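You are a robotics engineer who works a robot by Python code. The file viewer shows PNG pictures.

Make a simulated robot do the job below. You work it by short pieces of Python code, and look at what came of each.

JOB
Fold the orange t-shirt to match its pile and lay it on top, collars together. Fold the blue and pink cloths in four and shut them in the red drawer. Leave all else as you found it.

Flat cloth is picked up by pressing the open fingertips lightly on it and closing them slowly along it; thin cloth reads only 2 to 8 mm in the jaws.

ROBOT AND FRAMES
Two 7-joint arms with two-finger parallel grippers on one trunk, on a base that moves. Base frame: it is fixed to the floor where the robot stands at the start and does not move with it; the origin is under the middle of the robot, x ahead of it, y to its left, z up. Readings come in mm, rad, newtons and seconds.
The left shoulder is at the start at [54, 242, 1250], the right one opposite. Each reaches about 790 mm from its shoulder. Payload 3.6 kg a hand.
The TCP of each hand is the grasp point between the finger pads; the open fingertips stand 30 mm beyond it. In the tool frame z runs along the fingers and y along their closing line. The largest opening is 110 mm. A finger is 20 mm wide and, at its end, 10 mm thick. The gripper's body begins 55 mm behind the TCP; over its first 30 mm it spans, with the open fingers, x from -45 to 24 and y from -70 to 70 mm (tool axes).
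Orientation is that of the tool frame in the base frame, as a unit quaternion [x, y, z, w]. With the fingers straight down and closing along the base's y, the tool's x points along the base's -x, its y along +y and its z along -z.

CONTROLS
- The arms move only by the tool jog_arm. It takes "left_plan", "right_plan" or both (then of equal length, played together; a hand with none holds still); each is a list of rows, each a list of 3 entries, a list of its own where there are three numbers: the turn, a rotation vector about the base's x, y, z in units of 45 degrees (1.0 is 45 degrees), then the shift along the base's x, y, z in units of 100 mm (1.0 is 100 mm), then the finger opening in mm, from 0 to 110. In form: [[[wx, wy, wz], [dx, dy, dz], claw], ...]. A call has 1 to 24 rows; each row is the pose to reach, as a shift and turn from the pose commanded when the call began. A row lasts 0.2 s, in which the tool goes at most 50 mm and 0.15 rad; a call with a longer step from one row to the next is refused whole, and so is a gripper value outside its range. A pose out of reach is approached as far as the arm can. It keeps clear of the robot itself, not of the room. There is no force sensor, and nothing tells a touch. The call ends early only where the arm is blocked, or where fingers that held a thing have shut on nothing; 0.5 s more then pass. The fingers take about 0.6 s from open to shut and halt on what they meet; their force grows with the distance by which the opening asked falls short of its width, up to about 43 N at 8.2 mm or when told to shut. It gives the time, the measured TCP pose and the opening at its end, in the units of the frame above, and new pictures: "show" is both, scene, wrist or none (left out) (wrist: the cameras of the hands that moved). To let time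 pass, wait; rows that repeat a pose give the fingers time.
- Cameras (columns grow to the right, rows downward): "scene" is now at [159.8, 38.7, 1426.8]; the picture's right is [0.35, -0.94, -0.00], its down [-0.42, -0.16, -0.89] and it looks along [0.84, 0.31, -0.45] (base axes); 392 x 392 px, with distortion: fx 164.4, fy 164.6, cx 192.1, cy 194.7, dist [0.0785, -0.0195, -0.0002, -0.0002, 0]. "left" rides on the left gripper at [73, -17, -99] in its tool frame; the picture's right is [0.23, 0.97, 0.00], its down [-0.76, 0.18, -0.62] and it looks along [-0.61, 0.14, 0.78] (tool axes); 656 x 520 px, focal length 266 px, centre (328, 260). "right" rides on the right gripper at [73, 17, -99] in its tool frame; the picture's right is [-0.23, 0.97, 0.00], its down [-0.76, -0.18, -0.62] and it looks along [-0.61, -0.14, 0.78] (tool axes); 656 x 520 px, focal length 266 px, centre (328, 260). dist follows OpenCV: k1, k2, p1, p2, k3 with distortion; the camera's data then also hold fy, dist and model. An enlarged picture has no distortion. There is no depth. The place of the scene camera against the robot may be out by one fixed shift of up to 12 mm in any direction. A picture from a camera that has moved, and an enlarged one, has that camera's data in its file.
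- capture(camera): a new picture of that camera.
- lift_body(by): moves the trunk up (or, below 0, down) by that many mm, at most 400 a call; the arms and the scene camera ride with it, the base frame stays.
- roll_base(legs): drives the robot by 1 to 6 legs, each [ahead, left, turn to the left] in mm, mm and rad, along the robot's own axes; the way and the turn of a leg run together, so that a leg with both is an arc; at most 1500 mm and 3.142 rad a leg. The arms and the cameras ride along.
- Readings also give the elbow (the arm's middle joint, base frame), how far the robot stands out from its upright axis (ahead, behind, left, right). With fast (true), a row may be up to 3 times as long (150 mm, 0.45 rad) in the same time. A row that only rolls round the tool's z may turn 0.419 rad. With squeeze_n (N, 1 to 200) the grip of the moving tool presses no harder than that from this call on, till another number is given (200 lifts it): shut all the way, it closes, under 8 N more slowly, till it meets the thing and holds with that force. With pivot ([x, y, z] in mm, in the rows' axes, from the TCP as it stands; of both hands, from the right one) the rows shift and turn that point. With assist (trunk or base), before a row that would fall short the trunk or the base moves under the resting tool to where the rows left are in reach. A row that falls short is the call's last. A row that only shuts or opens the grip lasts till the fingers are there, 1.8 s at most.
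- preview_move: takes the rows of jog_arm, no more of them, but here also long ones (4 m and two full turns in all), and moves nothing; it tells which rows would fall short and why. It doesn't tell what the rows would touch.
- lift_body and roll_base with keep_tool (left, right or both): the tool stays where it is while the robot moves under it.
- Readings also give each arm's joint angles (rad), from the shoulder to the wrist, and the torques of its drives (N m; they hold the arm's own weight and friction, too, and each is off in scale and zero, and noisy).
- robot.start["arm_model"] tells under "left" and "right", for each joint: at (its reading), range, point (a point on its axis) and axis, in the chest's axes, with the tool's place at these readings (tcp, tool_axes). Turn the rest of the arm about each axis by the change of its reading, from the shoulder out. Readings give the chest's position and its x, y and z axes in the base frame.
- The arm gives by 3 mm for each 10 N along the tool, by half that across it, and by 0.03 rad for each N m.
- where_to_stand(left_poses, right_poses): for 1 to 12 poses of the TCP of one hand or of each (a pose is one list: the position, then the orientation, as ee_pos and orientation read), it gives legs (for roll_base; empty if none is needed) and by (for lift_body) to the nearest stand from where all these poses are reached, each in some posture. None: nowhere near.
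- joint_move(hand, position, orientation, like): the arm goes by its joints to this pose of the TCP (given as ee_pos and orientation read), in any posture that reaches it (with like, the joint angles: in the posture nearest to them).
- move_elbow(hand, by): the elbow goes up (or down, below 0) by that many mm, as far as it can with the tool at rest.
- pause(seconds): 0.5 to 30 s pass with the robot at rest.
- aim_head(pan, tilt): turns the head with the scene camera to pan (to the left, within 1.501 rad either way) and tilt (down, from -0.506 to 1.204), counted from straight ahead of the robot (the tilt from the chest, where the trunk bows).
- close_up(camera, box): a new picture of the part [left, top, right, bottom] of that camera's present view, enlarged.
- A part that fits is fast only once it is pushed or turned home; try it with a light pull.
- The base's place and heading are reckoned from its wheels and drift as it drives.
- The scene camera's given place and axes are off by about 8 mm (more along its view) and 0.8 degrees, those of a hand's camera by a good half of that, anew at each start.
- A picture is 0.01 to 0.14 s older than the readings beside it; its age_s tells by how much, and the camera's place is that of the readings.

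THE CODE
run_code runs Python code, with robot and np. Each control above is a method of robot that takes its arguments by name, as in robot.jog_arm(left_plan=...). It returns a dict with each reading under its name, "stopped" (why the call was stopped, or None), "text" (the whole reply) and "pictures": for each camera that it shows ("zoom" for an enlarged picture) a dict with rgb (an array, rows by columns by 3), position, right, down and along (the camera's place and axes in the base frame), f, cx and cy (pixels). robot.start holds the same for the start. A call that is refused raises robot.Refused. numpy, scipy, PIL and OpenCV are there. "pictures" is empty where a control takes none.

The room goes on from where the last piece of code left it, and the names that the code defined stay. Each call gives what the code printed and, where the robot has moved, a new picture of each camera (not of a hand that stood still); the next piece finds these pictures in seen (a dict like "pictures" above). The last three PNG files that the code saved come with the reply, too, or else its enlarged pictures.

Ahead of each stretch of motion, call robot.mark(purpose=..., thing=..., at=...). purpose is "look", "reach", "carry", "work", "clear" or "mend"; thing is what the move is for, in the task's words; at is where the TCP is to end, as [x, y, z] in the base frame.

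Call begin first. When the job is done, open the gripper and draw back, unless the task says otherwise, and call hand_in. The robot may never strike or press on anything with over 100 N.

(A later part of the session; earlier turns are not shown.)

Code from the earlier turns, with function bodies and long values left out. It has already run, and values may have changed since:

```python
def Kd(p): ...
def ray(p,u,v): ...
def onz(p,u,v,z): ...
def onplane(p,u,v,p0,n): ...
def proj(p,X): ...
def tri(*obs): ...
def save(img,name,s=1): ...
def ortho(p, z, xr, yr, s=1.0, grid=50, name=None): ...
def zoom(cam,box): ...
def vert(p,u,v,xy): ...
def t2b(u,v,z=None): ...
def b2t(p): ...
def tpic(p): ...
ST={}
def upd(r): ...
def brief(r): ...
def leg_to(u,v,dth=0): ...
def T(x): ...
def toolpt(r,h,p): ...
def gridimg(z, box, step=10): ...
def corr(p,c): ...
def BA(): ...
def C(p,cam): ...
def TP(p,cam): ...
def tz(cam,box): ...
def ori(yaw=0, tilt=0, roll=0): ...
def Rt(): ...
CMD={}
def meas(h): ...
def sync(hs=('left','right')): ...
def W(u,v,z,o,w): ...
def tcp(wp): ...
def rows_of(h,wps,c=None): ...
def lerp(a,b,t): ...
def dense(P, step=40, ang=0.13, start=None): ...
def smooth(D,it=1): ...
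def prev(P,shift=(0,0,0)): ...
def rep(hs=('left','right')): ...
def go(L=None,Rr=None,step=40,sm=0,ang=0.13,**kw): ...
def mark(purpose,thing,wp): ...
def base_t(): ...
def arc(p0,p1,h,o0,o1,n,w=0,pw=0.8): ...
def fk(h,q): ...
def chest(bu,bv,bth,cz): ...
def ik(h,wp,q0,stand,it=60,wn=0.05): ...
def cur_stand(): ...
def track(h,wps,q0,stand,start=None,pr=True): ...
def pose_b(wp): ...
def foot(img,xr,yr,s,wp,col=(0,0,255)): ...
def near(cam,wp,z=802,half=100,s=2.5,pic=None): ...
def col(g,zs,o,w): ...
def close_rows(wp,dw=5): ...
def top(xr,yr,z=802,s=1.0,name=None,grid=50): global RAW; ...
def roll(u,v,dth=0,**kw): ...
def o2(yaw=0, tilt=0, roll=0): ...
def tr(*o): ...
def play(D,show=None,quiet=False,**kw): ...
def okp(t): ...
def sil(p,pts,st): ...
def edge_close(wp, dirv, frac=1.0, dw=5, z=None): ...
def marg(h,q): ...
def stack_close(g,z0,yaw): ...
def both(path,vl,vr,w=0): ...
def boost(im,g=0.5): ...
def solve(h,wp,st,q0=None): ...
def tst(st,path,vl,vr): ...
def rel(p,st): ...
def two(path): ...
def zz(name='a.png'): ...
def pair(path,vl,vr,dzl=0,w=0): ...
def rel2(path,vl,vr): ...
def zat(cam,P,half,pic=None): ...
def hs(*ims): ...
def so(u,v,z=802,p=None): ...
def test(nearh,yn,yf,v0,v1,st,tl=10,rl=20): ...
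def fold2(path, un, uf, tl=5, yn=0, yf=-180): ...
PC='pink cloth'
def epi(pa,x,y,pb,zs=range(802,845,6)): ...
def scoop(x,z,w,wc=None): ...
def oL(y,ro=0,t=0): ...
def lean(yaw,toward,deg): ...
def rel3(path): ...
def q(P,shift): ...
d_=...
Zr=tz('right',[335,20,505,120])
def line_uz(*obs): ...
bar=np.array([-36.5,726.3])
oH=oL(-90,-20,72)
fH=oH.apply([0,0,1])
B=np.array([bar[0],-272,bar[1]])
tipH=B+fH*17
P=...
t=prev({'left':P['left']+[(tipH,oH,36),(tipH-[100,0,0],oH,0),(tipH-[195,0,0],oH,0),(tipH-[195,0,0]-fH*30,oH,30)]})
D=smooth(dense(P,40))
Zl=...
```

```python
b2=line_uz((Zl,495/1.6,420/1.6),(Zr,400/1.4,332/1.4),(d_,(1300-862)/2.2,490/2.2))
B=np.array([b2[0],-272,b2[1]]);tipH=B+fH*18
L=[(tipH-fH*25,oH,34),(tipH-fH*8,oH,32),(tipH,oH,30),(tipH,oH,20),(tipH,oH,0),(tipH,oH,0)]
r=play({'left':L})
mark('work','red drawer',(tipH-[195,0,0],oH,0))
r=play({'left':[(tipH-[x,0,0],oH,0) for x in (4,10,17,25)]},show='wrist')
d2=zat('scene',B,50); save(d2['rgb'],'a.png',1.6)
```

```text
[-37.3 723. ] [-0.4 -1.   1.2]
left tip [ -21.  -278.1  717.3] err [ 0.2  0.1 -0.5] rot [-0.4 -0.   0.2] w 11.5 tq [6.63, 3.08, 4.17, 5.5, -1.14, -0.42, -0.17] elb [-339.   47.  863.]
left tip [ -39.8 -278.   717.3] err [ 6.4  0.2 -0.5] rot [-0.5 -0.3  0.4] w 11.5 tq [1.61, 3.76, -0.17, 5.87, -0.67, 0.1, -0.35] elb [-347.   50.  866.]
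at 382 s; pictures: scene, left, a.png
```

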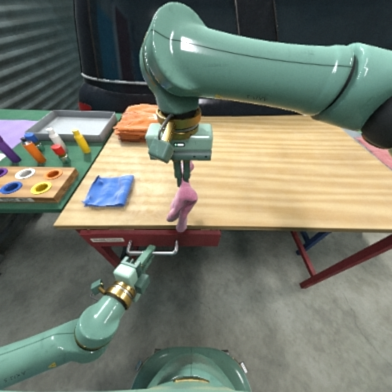

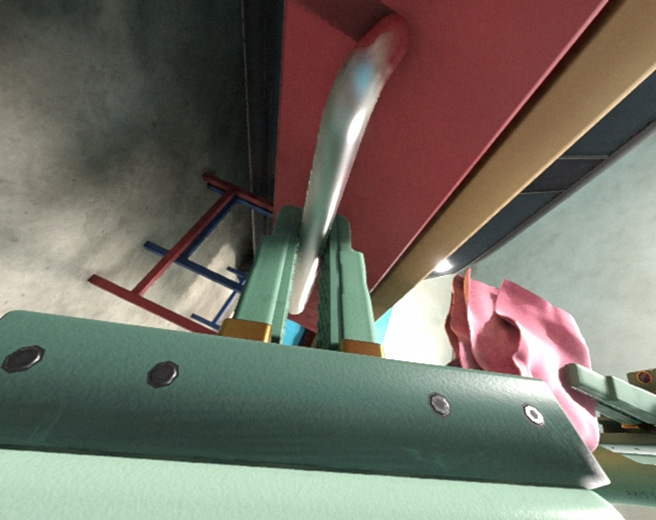

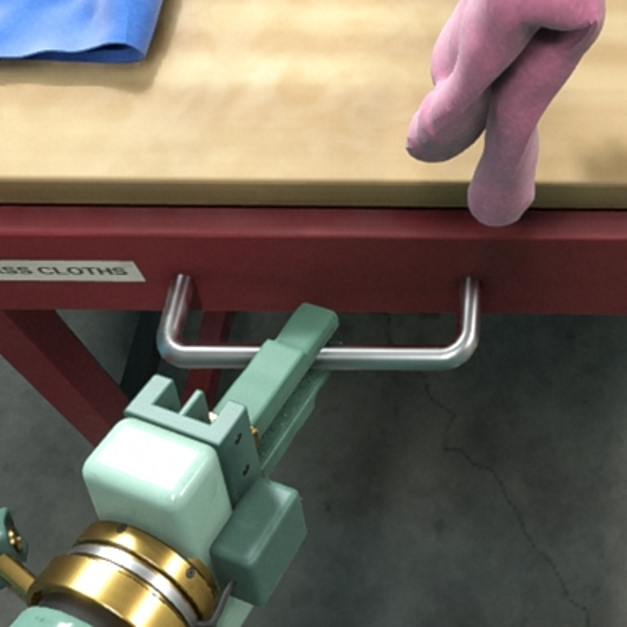

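```python
r=play({'left':[(tipH-[x,0,0],oH,0) for x in np.arange(37,150,12.5)]},show='wrist')
d2=zat('scene',(-70,-272,720),80); save(d2['rgb'],'a.png',2.2)
```

```text
left tip [-164.2 -277.8  718. ] err [6.5 0.4 0.2] rot [-0.4 -0.3  0.6] w 11.5 tq [-4.08, 3.23, -3.72, 4.49, -0.64, 0.95, -0.33] elb [-414.   61.  884.]
at 385 s; pictures: scene, left, a.png
```

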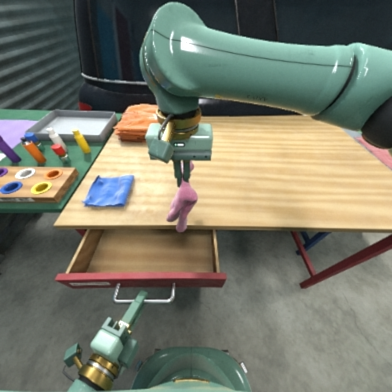

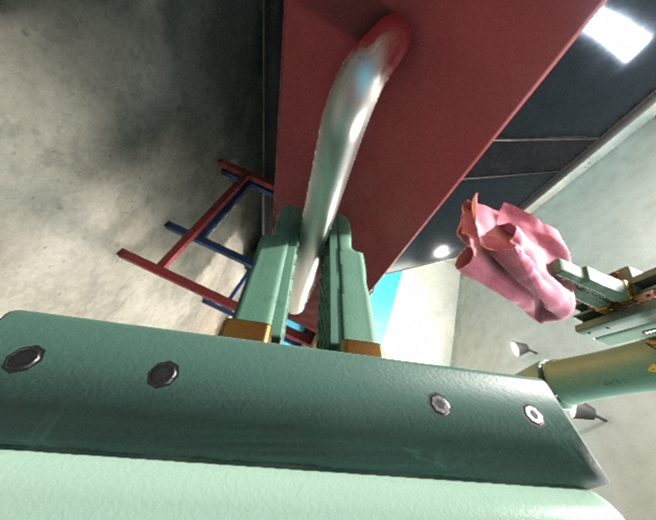

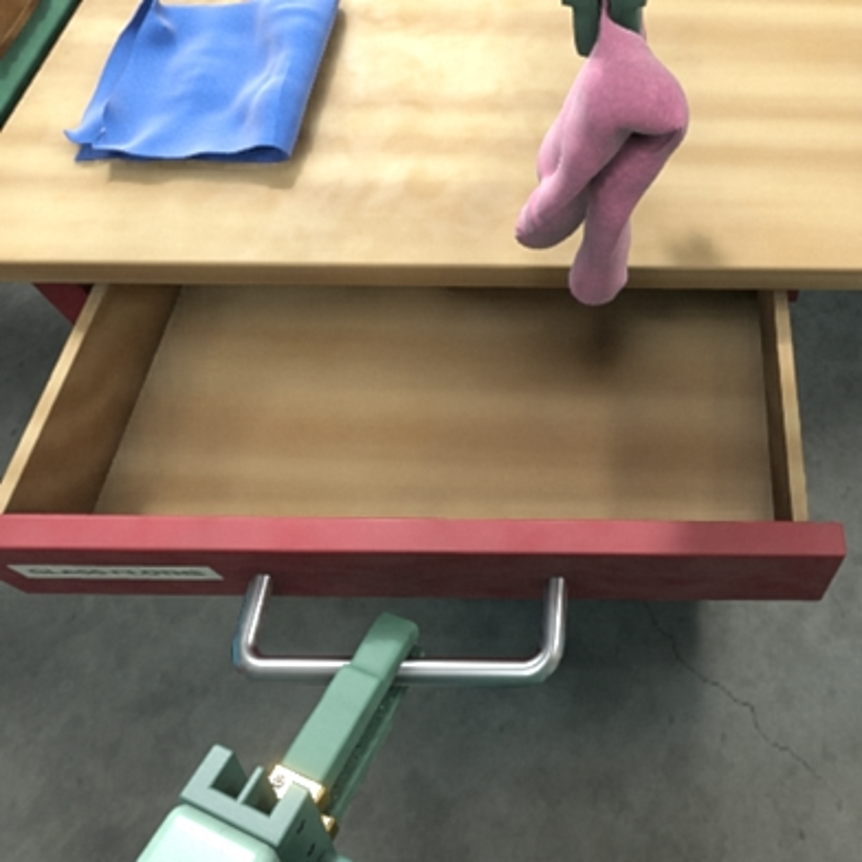

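```python
xs=[list(np.arange(157,181,7.5)),list(np.arange(187,211,7.5))]
okk=okp(prev({'left':[(tipH-[210,0,0],oH,0),(tipH-[205,0,0]-fH*32,oH,32)]}))
if okk:
  for seg in xs:
    r=play({'left':[(tipH-[x,0,0],oH,0) for x in seg]})
    e=meas('left')[0][0]-CMD['left'][0][0]
    if e>10 or r['bad']:break
  d2=zat('scene',(-100,-272,720),95); save(d2['rgb'],'a.png',2.4)
  Zr=TP(robot.capture(camera='right')['pictures']['right'],'right')
```

```text
every row is in reach
left tip [-193.4 -277.6  718. ] err [7.3 0.6 0.2] rot [-0.4 -0.3  0.6] w 11.5 tq [-6.58, 3.34, -4.28, 4.04, -0.7, 0.67, -0.31] elb [-429.   62.  888.]
left tip [-223.8 -277.7  718. ] err [6.9 0.5 0.2] rot [-0.4 -0.3  0.6] w 11.5 tq [-7.51, 2.94, -5.19, 3.72, -0.88, 0.75, -0.39] elb [-443.   61.  893.]
at 387 s; pictures: scene, left, a.png
```

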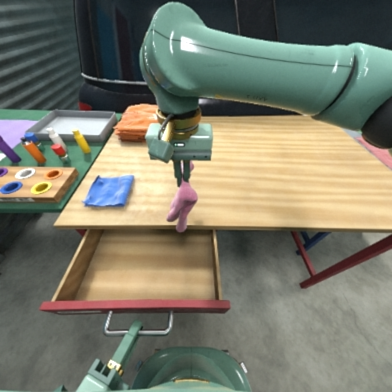

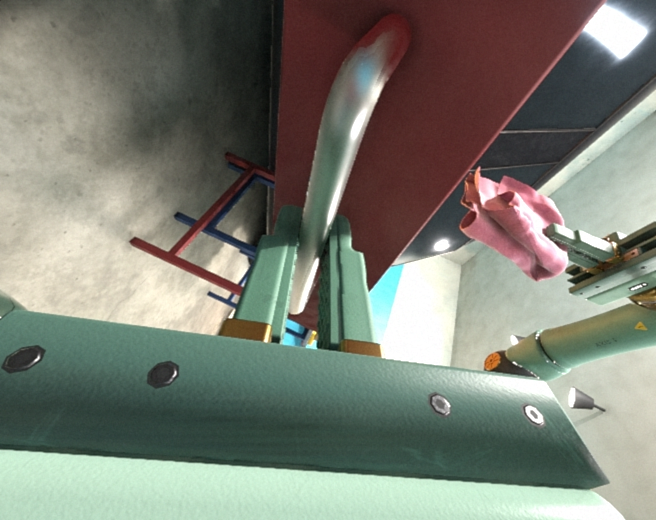

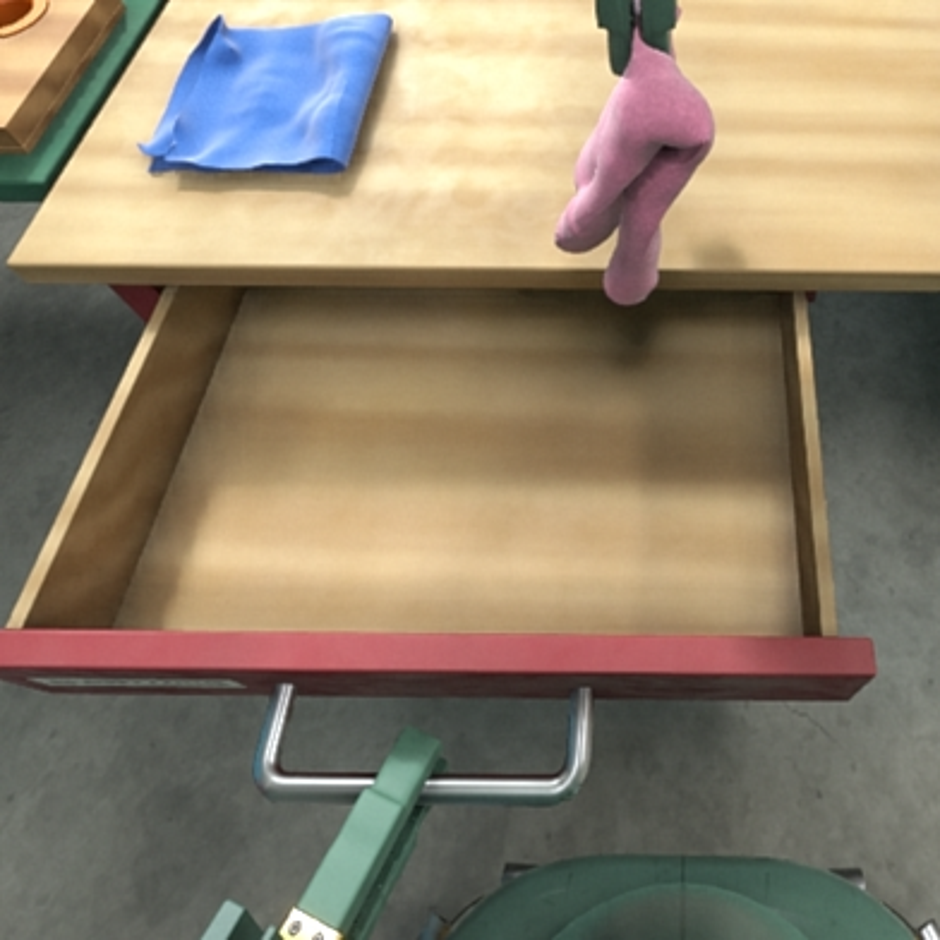

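```python
for z in (680,690,700,750,760,770):
    print(z,[np.round(onz(d2,x/2.4,y/2.4,z))[:2] for x,y in ([(246,289),(113,628),(781,295),(803,635)] if z<720 else [(175,288),(22,628),(793,295),(822,635),(873,640),(875,676)])])
Z=tz('right',[330,0,656,260]);save(Z['rgb'],'a.png',1.5);save(Zr['rgb'],'b.png',1.5)
```

```text
680 [array([ 50., -75.]), array([-166.,  -77.]), array([  50., -468.]), array([-165., -467.])]
690 [array([ 45., -81.]), array([-168.,  -83.]), array([  44., -467.]), array([-167., -466.])]
700 [array([ 39., -87.]), array([-169.,  -89.]), array([  39., -466.]), array([-168., -465.])]
750 [array([ 11., -71.]), array([-178.,  -73.]), array([  11., -467.]), array([-177., -468.]), array([-179., -493.]), array([-194., -492.])]
760 [array([  5., -77.]), array([-180.,  -80.]), array([   5., -466.]), array([-179., -467.]), array([-180., -491.]), array([-195., -490.])]
770 [array([ -0., -84.]), array([-182.,  -87.]), array([  -1., -464.]), array([-180., -465.]), array([-182., -489.]), array([-196., -488.])]
at 387 s; pictures: a.png, b.png
```

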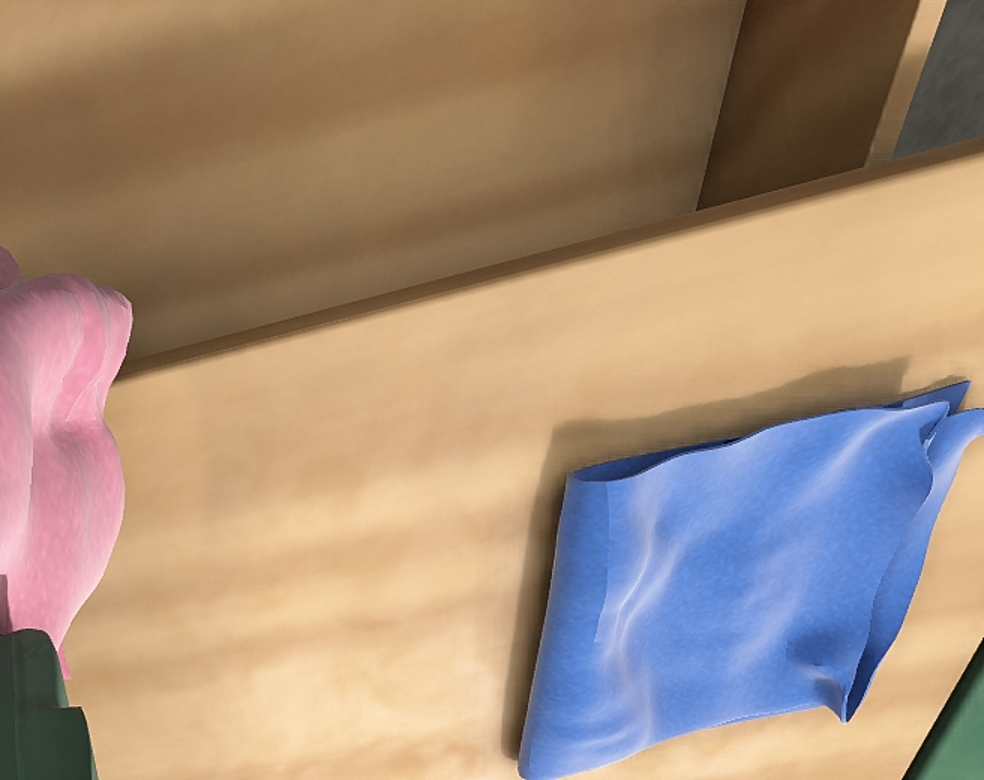

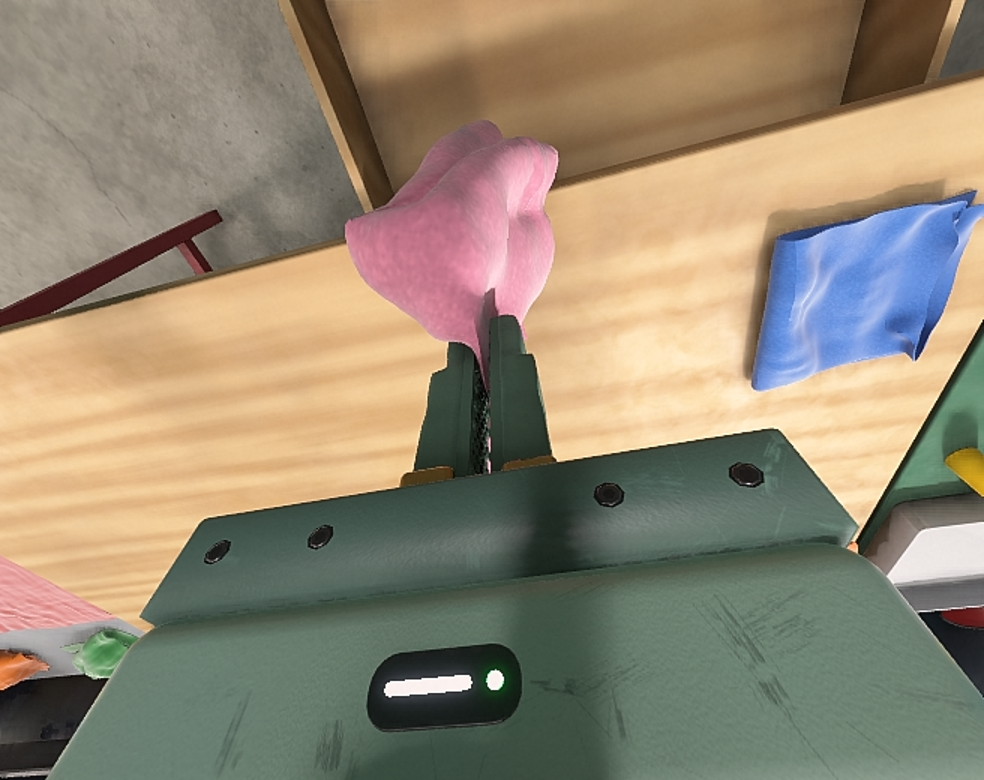

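```python
print([np.round(onplane(Zr,x/1.5,y/1.5,(0,-85,0),np.array([0,1.,0]))) for x,y in [(864,1),(840,103),(952,1),(923,82)]])
Z=tz('left',[445,155,595,295]);save(Z['rgb'],'a.png',1.6)
pin=[W(-50,-330,935,o2(0,0,0),0),W(-88,-285,890,o2(0,0,0),0),W(-88,-268,820,o2(0,0,0),0),W(-88,-298,785,o2(0,0,1),0),W(-88,-335,752,o2(0,0,3),0),W(-88,-368,724,o2(0,0,6),0),W(-88,-392,709,o2(0,0,8),0)]
prev({'right':pin})
out=track('right',pin,ST['right_joint angles'],cur_stand(),pr=False);print([(marg('right',x[0]),x[3].round()) for x in out])
```

```text
[array([-50., -85., 696.]), array([ 12., -85., 697.]), array([-42., -85., 770.]), array([ -3., -85., 769.])]
every row is in reach
[((0.41, 2), array([ -52., -619., 1137.])), ((0.26, 2), array([ -57., -573., 1110.])), ((0.21, 2), array([ -64., -556., 1058.])), ((0.31, 2), array([ -61., -589., 1032.])), ((0.45, 2), array([ -63., -633., 1006.])), ((0.6, 2), array([ -73., -677.,  981.])), ((0.59, 4), array([ -84., -709.,  969.]))]
at 387 s; pictures: scene, a.png
```

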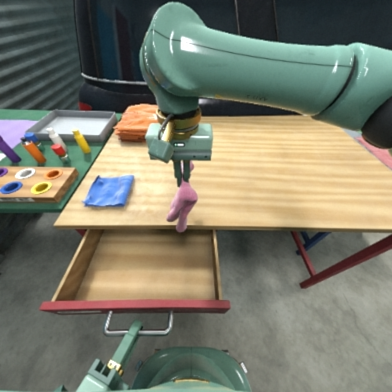

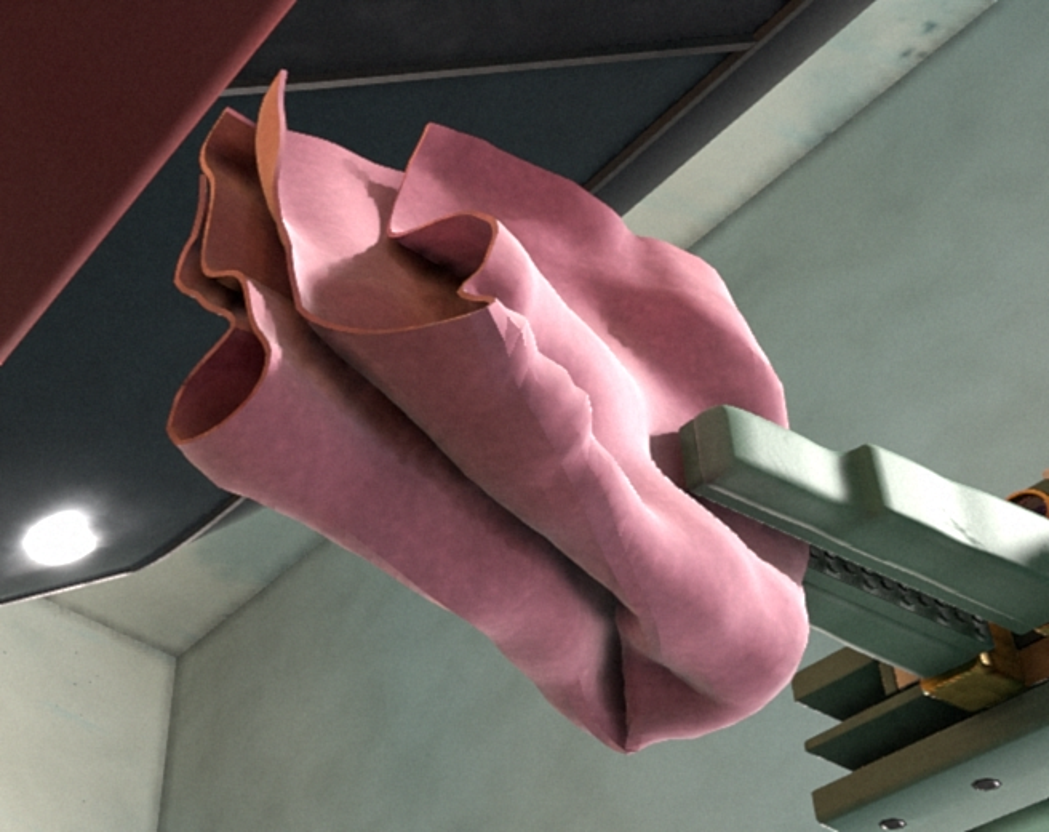

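```python
tO=tipH-[203,0,0]
L0=[(tO,oH,0),(tO,oH,30),(tO-fH*16,oH,32),(tO-fH*36,oH,32)]
PL=[W(-258,-178,772,oL(-90,-42,65),24),W(-215,-98,818,oL(-90,-42,46),24),W(-90,-100,858,oL(-72,-28,20),36),W(30,-140,875,oL(-40,-8,5),50),W(110,-168,868,o2(-8,0,1),56)]
PR=[W(-25,-355,955,o2(0),0),W(-60,-315,930,o2(0),0),W(-84,-285,890,o2(0),0),W(-88,-272,850,o2(0),0),W(-88,-268,822,o2(0),0)]
t=prev({'left':L0+PL,'right':[CMD['right']]*4+PR})
out=track('left',L0[-1:]+PL,ST['left_joint angles'],cur_stand(),pr=False);print([(marg('left',x[0]),x[3].round()) for x in out])
```

```text
left hand would fall short: row 7, 8, 9 (row 7: joint 4 at its end (1 is at the shoulder); short by 84.0 mm and 0.436 rad; another posture of the arm reaches the last pose; with assist the robot looks for a place from which the rows are in reach)
[((0.3, 4), array([-453.,   73.,  911.])), ((0.19, 4), array([-366.,  151., 1063.])), ((0.1, 4), array([-308.,  129., 1209.])), ((0.03, 2), array([-234.,   29., 1315.])), ((0.03, 2), array([-171.,   10., 1283.])), ((0.03, 2), array([ -91.,   -6., 1146.]))]
at 387 s; pictures: scene
```

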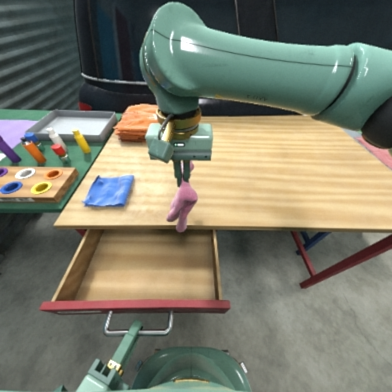

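```python
def sw(h,q,stand):
    cp,cR=chest(*stand);p,Rm,pts,axs=fk(h,np.array(q));return [(cR@x+cp) for x in pts],cR@p+cp
pts,tc=sw('left',ST['left_joint angles'],cur_stand());print([x.round() for x in pts],tc.round())
SH=pts[1];pm,om,_=meas('left');print('wrist in tool',om.inv().apply(pts[5]-pm).round(),om.inv().apply(pts[4]-pm).round(),om.inv().apply(pts[6]-pm).round())
WO=om.inv().apply(pts[5]-pm)
def dist(P,start=None):
    D=dense({'left':P},40,start=start)['left'];return [int(np.linalg.norm(w[0]+w[1].apply(WO)-SH)) for w in D]
print(dist(L0+PL))
```

```text
[array([-360., -228., 1099.]), array([-360., -160., 1099.]), array([-384.,  -88., 1044.]), array([-444.,   61.,  893.]), array([-443.,  -19.,  839.]), array([-424., -205.,  781.]), array([-375., -224.,  765.])] [-253. -269.  727.]
wrist in tool [  -2.   -1. -222.] [ 161.   51. -317.] [  -2.   -0. -167.]
[325, 325, 323, 322, 305, 294, 289, 291, 275, 267, 267, 252, 241, 237, 239, 249, 265, 271, 282, 299, 320, 346, 374, 391, 409, 429, 449, 471]
at 387 s; pictures: none, as the robot has not moved
```

```python
PL=[W(-270,-160,772,oL(-90,-35,70),24),W(-214,-72,816,oL(-90,-38,65),24),W(-140,-66,826,oL(-85,-42,45),28),W(-45,-88,848,oL(-68,-32,25),36),W(42,-132,872,oL(-40,-14,8),50),W(112,-168,868,o2(-8,0,1),56)]
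print(dist(L0+PL))
t=prev({'left':L0+PL})
out=track('left',L0[-1:]+PL,ST['left_joint angles'],cur_stand(),pr=False);print([(x[0].round(1),x[3].round()) for x in out])
```

```text
[325, 325, 323, 322, 309, 302, 300, 304, 298, 299, 305, 299, 296, 298, 304, 296, 292, 293, 299, 311, 311, 317, 327, 341, 359, 381, 394, 410, 429, 450, 473]
left hand would fall short: row 8, 9, 10 (row 8: joint 2, 7 at its end (1 is at the shoulder); short by 14.0 mm and 0.07 rad; another posture of the arm reaches the last pose; with assist the robot looks for a place from which the rows are in reach)
[(array([-0.3,  0.9, -1.3,  2.2, -1.4, -1.3,  0.7]), array([-453.,   73.,  911.])), (array([-0.3,  1.5, -1.4,  2.3, -1.6, -1.3,  1.3]), array([-378.,  149., 1050.])), (array([-0.2,  1.9, -1.3,  2.3, -1.7, -1.4,  1.8]), array([-321.,  144., 1163.])), (array([-0.2,  2.2, -0.9,  2.3, -1.8, -1. ,  2.4]), array([-274.,  112., 1229.])), (array([-0.3,  2.5, -0.5,  2.3, -1.5, -0.6,  3. ]), array([-200.,   28., 1292.])), (array([-0.5,  2.4,  0.3,  2. , -1.1,  0.7,  2.8]), array([-182.,   38., 1264.])), (array([-1.1,  2.5,  1.2,  1.3, -1.8,  1.8,  3. ]), array([ -91.,   -6., 1146.]))]
at 387 s; pictures: scene
```

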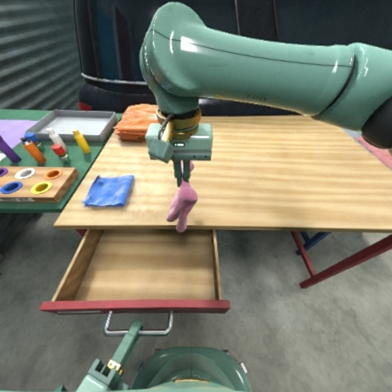

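```python
BOX={'front':((-201,-181),(-491,-60),(684,770)),'lwall':((-181,0),(-86,-75),(690,770)),'rwall':((-181,0),(-476,-465),(690,770)),'floor':((-181,100),(-476,-75),(685,696)),
     'handle':((-247,-201),(-356,-195),(718,733)),'table':((0,735),(-1150,0),(773,800)),'green':((55,800),(0,800),(700,836))}
def gpts(w,h='left'):
    P=[]
    for s in (-1,1):
        for x in (-10,10):
            for y,z in ((w/2,0),(w/2+10,-3),(w/2+18,-28),(w/2+22,-80),(w/2,-40)):P.append((x,s*y,z))
    for x in np.linspace(-45,24,4):
        for y in np.linspace(-70,70,7):
            for z in (-85,-110,-140):P.append((x,y,z))
    for a in np.linspace(0,2*np.pi,10,endpoint=False):
        for z in (-160,-190,-222,-255):P.append((55*np.cos(a),55*np.sin(a),z))
    cy=-17 if h=='left' else 17
    for d in np.vstack([np.eye(3),-np.eye(3)])*28:P.append((73+d[0],cy+d[1],-135+d[2]))
    return np.array(P,float)
def clear(wps,h='left',boxes=None,skip=()):
    best=(1e9,None,None)
    for i,w in enumerate(wps):
        X=w[0]+w[1].apply(gpts(w[2],h))
        for k,b in (boxes or BOX).items():
            if k in skip:continue
            lo=np.array([c[0] for c in b]);hi=np.array([c[1] for c in b])
            d=np.linalg.norm(np.maximum(0,np.maximum(lo-X,X-hi)),axis=1).min()
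            if d<best[0]:best=(round(d),k,i)
    return best
def WW(wr,o,w): return (np.array(wr,float)-o.apply(WO),o,w)
print(robot.start['stands out'],robot.start['chest position'])
res=[]
for y in (90,130,170):
  for r_ in (295,):
    def wr(x,y_): return SH+np.array([x,y_,-np.sqrt(max(r_**2-x*x-y_*y_,0))])
    for t1,ro1 in ((88,-25),(92,-15),(85,-35)):
        PL=[WW(wr(-75,y*0.5),oL(-90,ro1,t1-4),24),WW(wr(10,y),oL(-90,ro1,t1),24),WW(wr(120,y),oL(-90,ro1,t1-14),24),WW(wr(215,y*0.9),oL(-85,ro1,48),30),W(-10,-135,858,oL(-68,-18,24),40),W(62,-155,872,oL(-40,-8,8),50),W(112,-168,868,o2(-8,0,1),56)]
        Dd=dense({'left':PL},25,start={'left':L0[-1]})['left']
        print(y,t1,ro1,clear(Dd),min(dist(L0+PL)),q({'left':L0+PL},(0,0,0))[:120])
```

```text
[500.0, 270.0, 540.0, 480.0] [34.9, 0.1, 1251.6]
90 88 -25 (0, 'front', 8) 272 every row is in reach
90 92 -15 (0, 'front', 9) 273 every row is in reach
90 85 -35 (0, 'front', 8) 270 every row is in reach
130 88 -25 (0, 'front', 10) 274 every row is in reach
130 92 -15 (0, 'front', 11) 275 every row is in reach
130 85 -35 (0, 'front', 10) 272 every row is in reach
170 88 -25 (6, 'handle', 0) 276 every row is in reach
170 92 -15 (4, 'handle', 1) 277 every row is in reach
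170 85 -35 (9, 'handle', 0) 274 every row is in reach
at 387 s; pictures: scene
```

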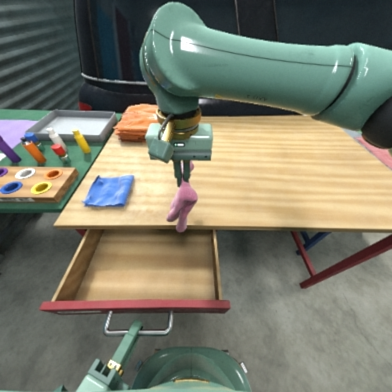

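```python
def armclear(h,wps,q0=None,start=None,skip=()):
    qq=np.array(q0 if q0 is not None else ST[h+'_joint angles'],float);best=(1e9,);st=cur_stand();els=[]
    for i,w in enumerate(wps):
        qq,e,er,el=ik(h,w,qq,st,it=30);pts,_=sw(h,qq,st);els.append((el.round(),qq.round(1)))
        X=np.array([pts[3]+(pts[5]-pts[3])*t for t in np.linspace(0,1,8)])
        for k,b in BOX.items():
            lo=np.array([c[0] for c in b]);hi=np.array([c[1] for c in b])
            d=np.linalg.norm(np.maximum(0,np.maximum(lo-X,X-hi)),axis=1).min()-60
            if d<best[0]:best=(round(d),k,i)
    return best,els
L0=[(tO,oH,0),(tO,oH,30),(tO-fH*20,oH,32),(tO-fH*45,oH,30)]
later=[W(132,-168,802,o2(0,0,2),56),W(132,-135,950,o2(0),0),W(-88,-120,900,o2(0),0),W(-88,-115,815,o2(0),0),W(-88,-225,708,o2(0,0,12),0)]
for y in (175,195,210):
  r_=300
  for t1,ro1 in ((85,-28),(78,-32)):
    PL=[WW(wr(-100,y*0.45),oL(-90,ro1,t1-2),24),WW(wr(-20,y*0.9),oL(-90,ro1,t1),20),WW(wr(60,y),oL(-90,ro1,t1-5),20),WW(wr(135,y),oL(-90,ro1,t1-20),24),WW(wr(210,y*0.85),oL(-85,ro1,42),30),W(0,-125,858,oL(-66,-18,22),40),W(62,-152,872,oL(-38,-8,8),50),W(112,-168,868,o2(-8,0,1),56)]
    Dd=dense({'left':PL},25,start={'left':L0[-1]})['left']
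    ac,els=armclear('left',L0+Dd)
    print(y,t1,ro1,clear(Dd),clear(Dd,skip=('handle',)),ac,els[-1],min(dist(L0+PL)),q({'left':L0+PL+later},(0,0,0))[:160])
```

```text
175 85 -28 (5, 'front', 13) (5, 'front', 13) (85, 'front', 19) (array([ -91.,   -6., 1146.]), array([-1.1,  2.5,  1.2,  1.3, -1.8,  1.8,  3. ])) 287 left hand would fall short: row 13, 17 (row 13: joint 1, 2 at its end (1 is at the shoulder); short by 6.0 mm and 0.017 rad; another posture of the arm reaches 
175 78 -32 (3, 'front', 13) (3, 'front', 13) (85, 'front', 18) (array([ -91.,   -6., 1146.]), array([-1.1,  2.5,  1.2,  1.3, -1.8,  1.8,  3. ])) 286 left hand would fall short: row 13, 17 (row 13: joint 1, 2 at its end (1 is at the shoulder); short by 6.0 mm and 0.017 rad; another posture of the arm reaches 
195 85 -28 (18, 'handle', 0) (23, 'table', 20) (110, 'front', 18) (array([ -91.,   -6., 1146.]), array([-1.1,  2.5,  1.2,  1.3, -1.8,  1.8,  3. ])) 287 left hand would fall short: row 13, 17 (row 13: joint 1, 2 at its end (1 is at the shoulder); short by 6.0 mm and 0.017 rad; another posture of the arm reaches 
195 78 -32 (18, 'front', 13) (18, 'front', 13) (110, 'front', 17) (array([ -91.,   -6., 1146.]), array([-1.1,  2.5,  1.2,  1.3, -1.8,  1.8,  3. ])) 287 left hand would fall short: row 13, 17 (row 13: joint 1, 2 at its end (1 is at the shoulder); short by 6.0 mm and 0.017 rad; another posture of the arm reaches 
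210 85 -28 (18, 'handle', 0) (34, 'table', 21) (121, 'handle', 1) (array([ -91.,   -6., 1146.]), array([-1.1,  2.5,  1.2,  1.3, -1.8,  1.8,  3. ])) 288 left hand would fall short: row 13, 17 (row 13: joint 1, 2 at its end (1 is at the shoulder); short by 6.0 mm and 0.017 rad; another posture of the arm reaches 
210 78 -32 (20, 'handle', 0) (32, 'front', 9) (121, 'handle', 1) (array([ -91.,   -6., 1146.]), array([-1.1,  2.5,  1.2,  1.3, -1.8,  1.8,  3. ])) 287 left hand would fall short: row 13, 17 (row 13: joint 1, 2 at its end (1 is at the shoulder); short by 6.0 mm and 0.017 rad; another posture of the arm reaches
at 387 s; pictures: scene
```

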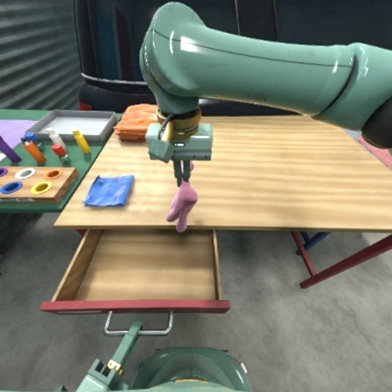

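```python
L0=[(tO,oH,0),(tO,oH,30),(tO-fH*20,oH,32),(tO-fH*48,oH,30)]
if okp(prev({'left':L0})):
    mark('clear','red drawer',(tO-fH*48+[0,0,140],oH,30))
    r=play({'left':L0})
    r=upd(robot.lift_body(by=140,keep_tool='right'));print(r.get('stopped'),r['chest position'],r['stands out']);sync();rep()
    print(ST['left_joint angles'])
```

```text
every row is in reach
left tip [-266.8 -262.   731.5] err [ 0.3 -0.2 -0.3] rot [0.  0.2 0.1] w 29.7 tq [-2.35, 3.25, -0.54, 4.69, -0.87, -0.49, -0.06] elb [-457.   76.  917.]
None [499.4, -212.4, 1242.9] [520.0, 310.0, 540.0, 310.0]
left tip [-266.5 -261.7  871.4] err [0. 0. 0.] rot [0. 0. 0.] w 29.7 tq [-3.1, 3.21, 0.1, 4.43, -0.92, -0.36, -0.1] elb [-532.   64. 1062.]
right tip [   7.2 -376.8  964.6] err [0. 0. 0.] rot [0. 0. 0.] w 3.7 tq [16.26, -0.48, 7.88, 0.41, 0.13, -0.09, 0.09] elb [ -97. -646. 1191.]
[-0.592, 0.871, -0.986, 2.25, -1.428, -1.016, 0.599]
at 391 s; pictures: scene, left
```

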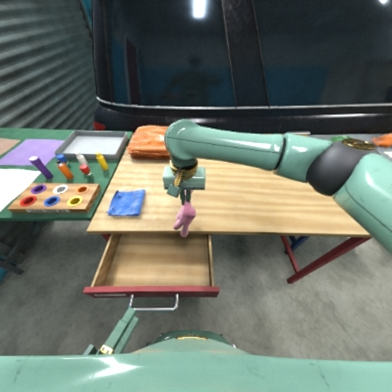

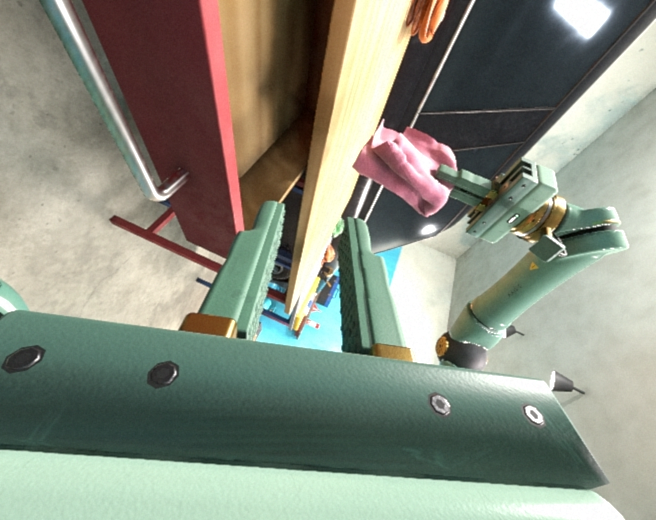

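```python
pts,tc=sw('left',ST['left_joint angles'],cur_stand());print([x.round() for x in pts],tc.round(),tcp(CMD['left']).round(),b2t(ST['chest position']).round(),ST['chest axes'])
SH=pts[1]
PL=[W(-170,-220,850,oL(-90,-20,68),30),W(-70,-190,845,oL(-88,-18,56),34),W(10,-175,858,oL(-75,-12,38),42),W(70,-168,870,oL(-45,-6,18),50),W(118,-168,868,o2(-8,0,1),56)]
later=[W(132,-168,802,o2(0,0,2),56),W(132,-135,950,o2(0),0),W(-88,-120,900,o2(0),0),W(-88,-115,815,o2(0),0),W(-88,-225,708,o2(0,0,12),0)]
PR=[W(-25,-355,955,o2(0),0),W(-60,-315,930,o2(0),0),W(-84,-285,890,o2(0),0),W(-88,-272,850,o2(0),0),W(-88,-268,822,o2(0),0)]
laterR=pin[3:]+[pin[-1]]
print(dist(PL));Dd=dense({'left':PL},25)['left'];ac,els=armclear('left',Dd);print(clear(Dd),ac,els[-1])
print(q({'left':PL+later},(0,0,0)));print(q({'right':PR+laterR},(0,0,0)));print(q({'left':PL,'right':PR},(0,0,0)))
print(clear(dense({'right':PR+laterR},20)['right'],'right',skip=('floor',)))
```

```text
[array([-405., -228., 1241.]), array([-405., -160., 1241.]), array([-443.,  -88., 1195.]), array([-532.,   64., 1062.]), array([-517.,  -12., 1004.]), array([-465., -188.,  936.]), array([-416., -207.,  920.])] [-295. -253.  880.] [-293. -251.  880.] [-425. -401. 1243.] [[0.9541, 0.2815, -0.1023], [-0.283, 0.9591, -0.0001], [0.098, 0.0291, 0.9948]]
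[309, 310, 316, 312, 314, 322, 322, 327, 337, 353, 362, 373, 387, 402, 419, 438, 453, 470, 488, 506, 526, 546]
(44, 'table', 13) (137, 'front', 9) (array([-149.,  -60., 1091.]), array([ 1.1,  0.4, -0.9,  1.1,  1.6, -2. ,  1. ]))
every row is in reach
every row is in reach
every row is in reach
(13, 'rwall', 24)
at 391 s; pictures: scene
```

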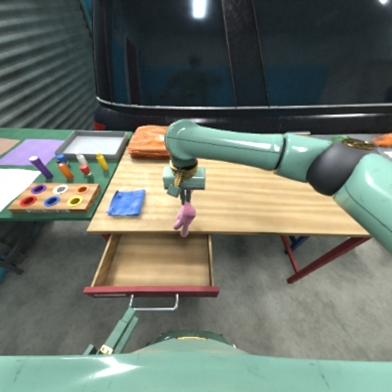

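```python
PL=[W(-170,-205,850,oL(-90,-20,68),30),W(-70,-165,845,oL(-88,-18,56),34),W(10,-150,858,oL(-75,-12,38),42),W(75,-155,870,oL(-45,-6,18),50),W(112,-165,870,o2(-14,3,1),54),W(128,-168,862,o2(0,0,2),56)]
PR=[W(4,-377,964,o2(0),0),W(-10,-372,960,o2(0),0),W(-40,-350,945,o2(0),0),W(-78,-305,910,o2(0),0),W(-88,-278,865,o2(0),0),W(-88,-268,825,o2(0),0)]
D=smooth(dense({'left':PL,'right':PR},40));print(len(D['left']))
if okp(prev(D)):
    mark('carry',PC,pin[-1])
    r=play(D,show='wrist')
    d2=zat('scene',(-88,-275,740),60); save(d2['rgb'],'a.png',2.2)
```

```text
23
every row is in reach
left tip [ 127.9 -167.9  862.2] err [-0.1  0.1  0.2] rot [ 0.1 -0.2  0.3] w 56.6 tq [19.71, 0.13, 4.86, 1.95, -0.02, -0.08, -0.13] elb [-141.  -67. 1101.]
right tip [ -88.4 -267.7  825.8] err [-0.4  0.3  0.8] rot [-0.1  0.1 -0.2] w 3.7 tq [12.61, -5.52, 6.28, 2.28, 0.09, 0.05, 0.05] elb [-141. -546. 1107.]
at 397 s; pictures: scene, right, left, a.png
```

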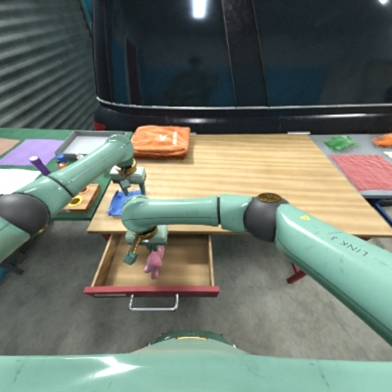

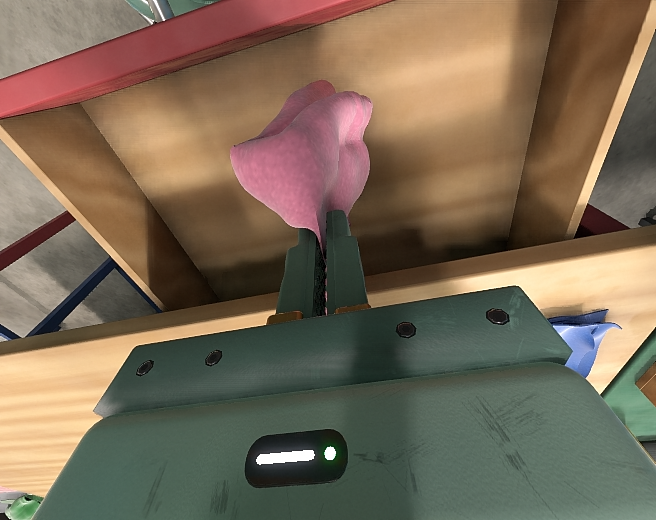

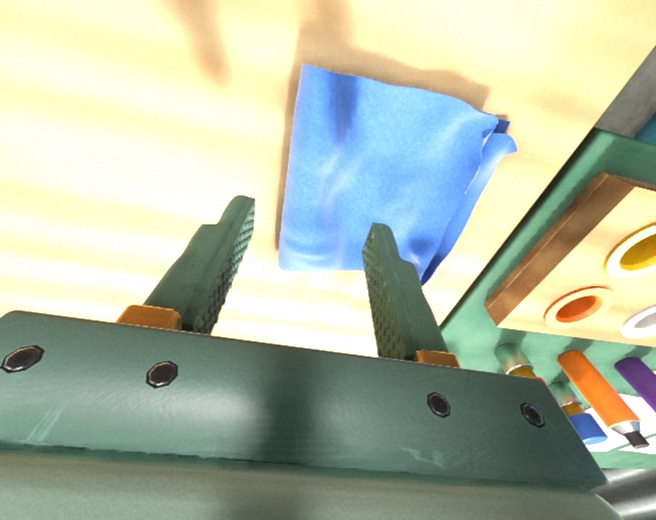

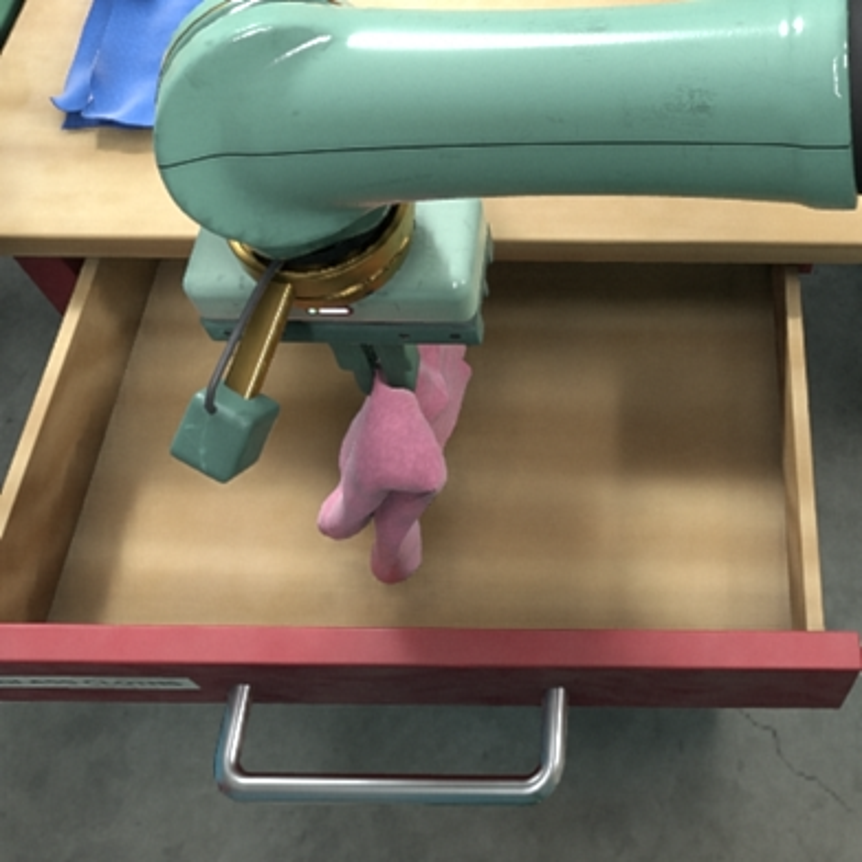

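```python
PR=[W(-88,-272,815,o2(0),0),W(-88,-295,800,o2(0,0,1),0),W(-88,-325,775,o2(0,0,2),0),W(-88,-352,750,o2(0,0,4),0),W(-88,-376,727,o2(0,0,6),0),W(-88,-393,712,o2(0,0,8),0)]
D=dense({'right':PR},13);print(len(D['right']))
if okp(prev(D)):
    r=play(D,show='wrist')
    d2=zat('scene',(-88,-340,710),45); b=zat('right',(-95,-340,700),190)
    save(hs(d2['rgb'],b['rgb']),'a.png',1.7)
```

```text
16
every row is in reach
right tip [ -88.  -393.2  713.1] err [ 0.  -0.2  1.1] rot [-0.  -0.1  0.3] w 3.7 tq [11.57, -2.32, 6.0, 2.73, 0.16, 0.09, 0.06] elb [-165. -679. 1046.]
at 401 s; pictures: scene, right, a.png
```

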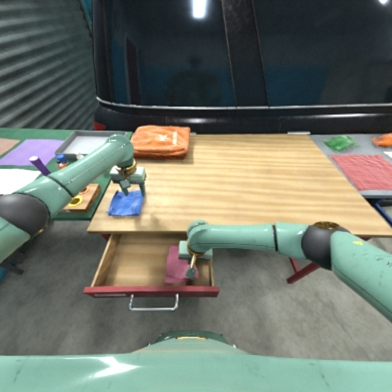

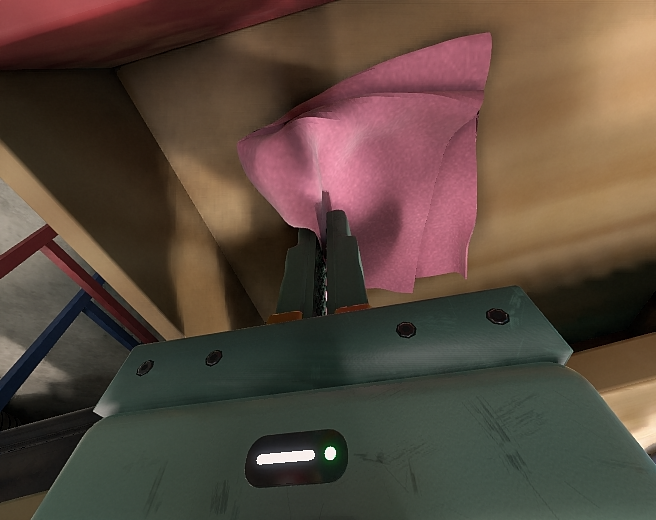

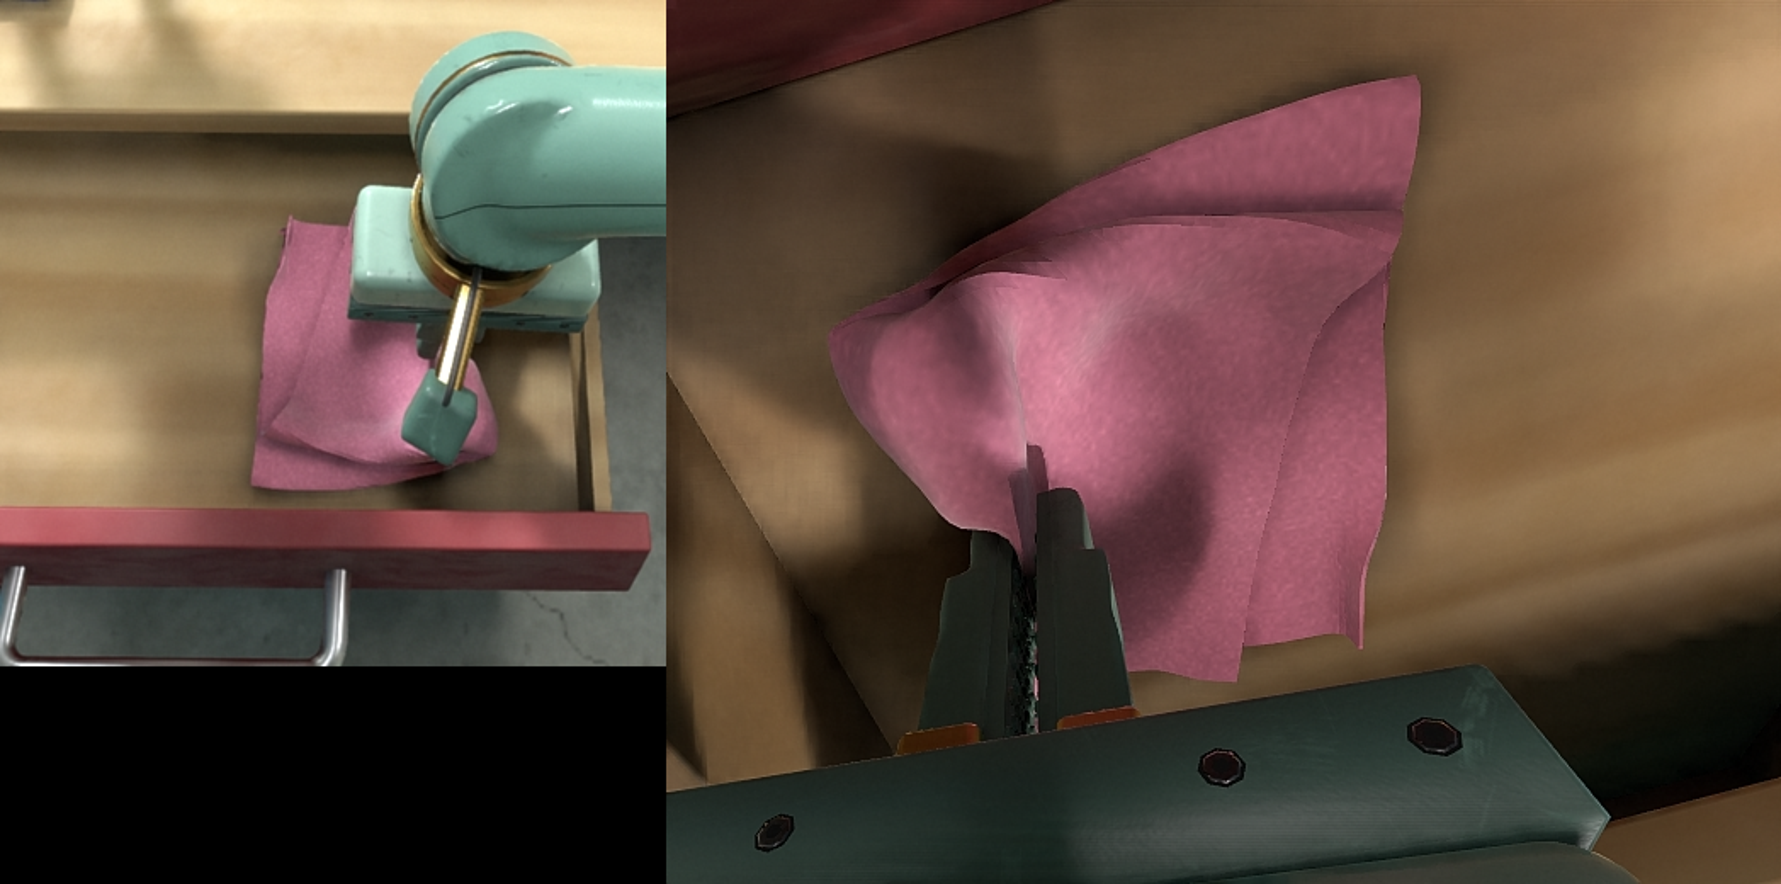

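```python
PR=[W(-88,-396,708,o2(0,0,8),0),W(-88,-397,707,o2(0,0,8),14),W(-88,-400,708,o2(0,0,8),20),W(-88,-408,710,o2(0,0,6),20),W(-88,-416,715,o2(0,0,3),20),W(-88,-421,726,o2(0,0,1),20),W(-88,-421,748,o2(0,0,0),20),W(-90,-415,785,o2(0,0,0),24),W(-95,-412,825,o2(0,0,0),30)]
print(clear(PR,'right',skip=('floor',)))
if okp(prev({'right':PR})):
    mark('clear',PC,PR[-1])
    r=play({'right':PR},show='wrist')
    d2=zat('scene',(-88,-350,710),40); b=zat('right',(-90,-355,700),130)
    save(hs(d2['rgb'],b['rgb']),'a.png',1.7)
    save(ortho(b,703,(-190,10),(-470,-250),s=3.5,grid=25),'b.png')
```

```text
(12, 'rwall', 1)
every row is in reach
right tip [ -95.  -412.1  826.7] err [ 0.  -0.1  1.7] rot [-0.  -0.2  0.1] w 29.7 tq [13.35, -2.19, 7.62, 1.71, 0.15, -0.06, -0.02] elb [-124. -693. 1114.]
at 403 s; pictures: scene, right, a.png, b.png
```

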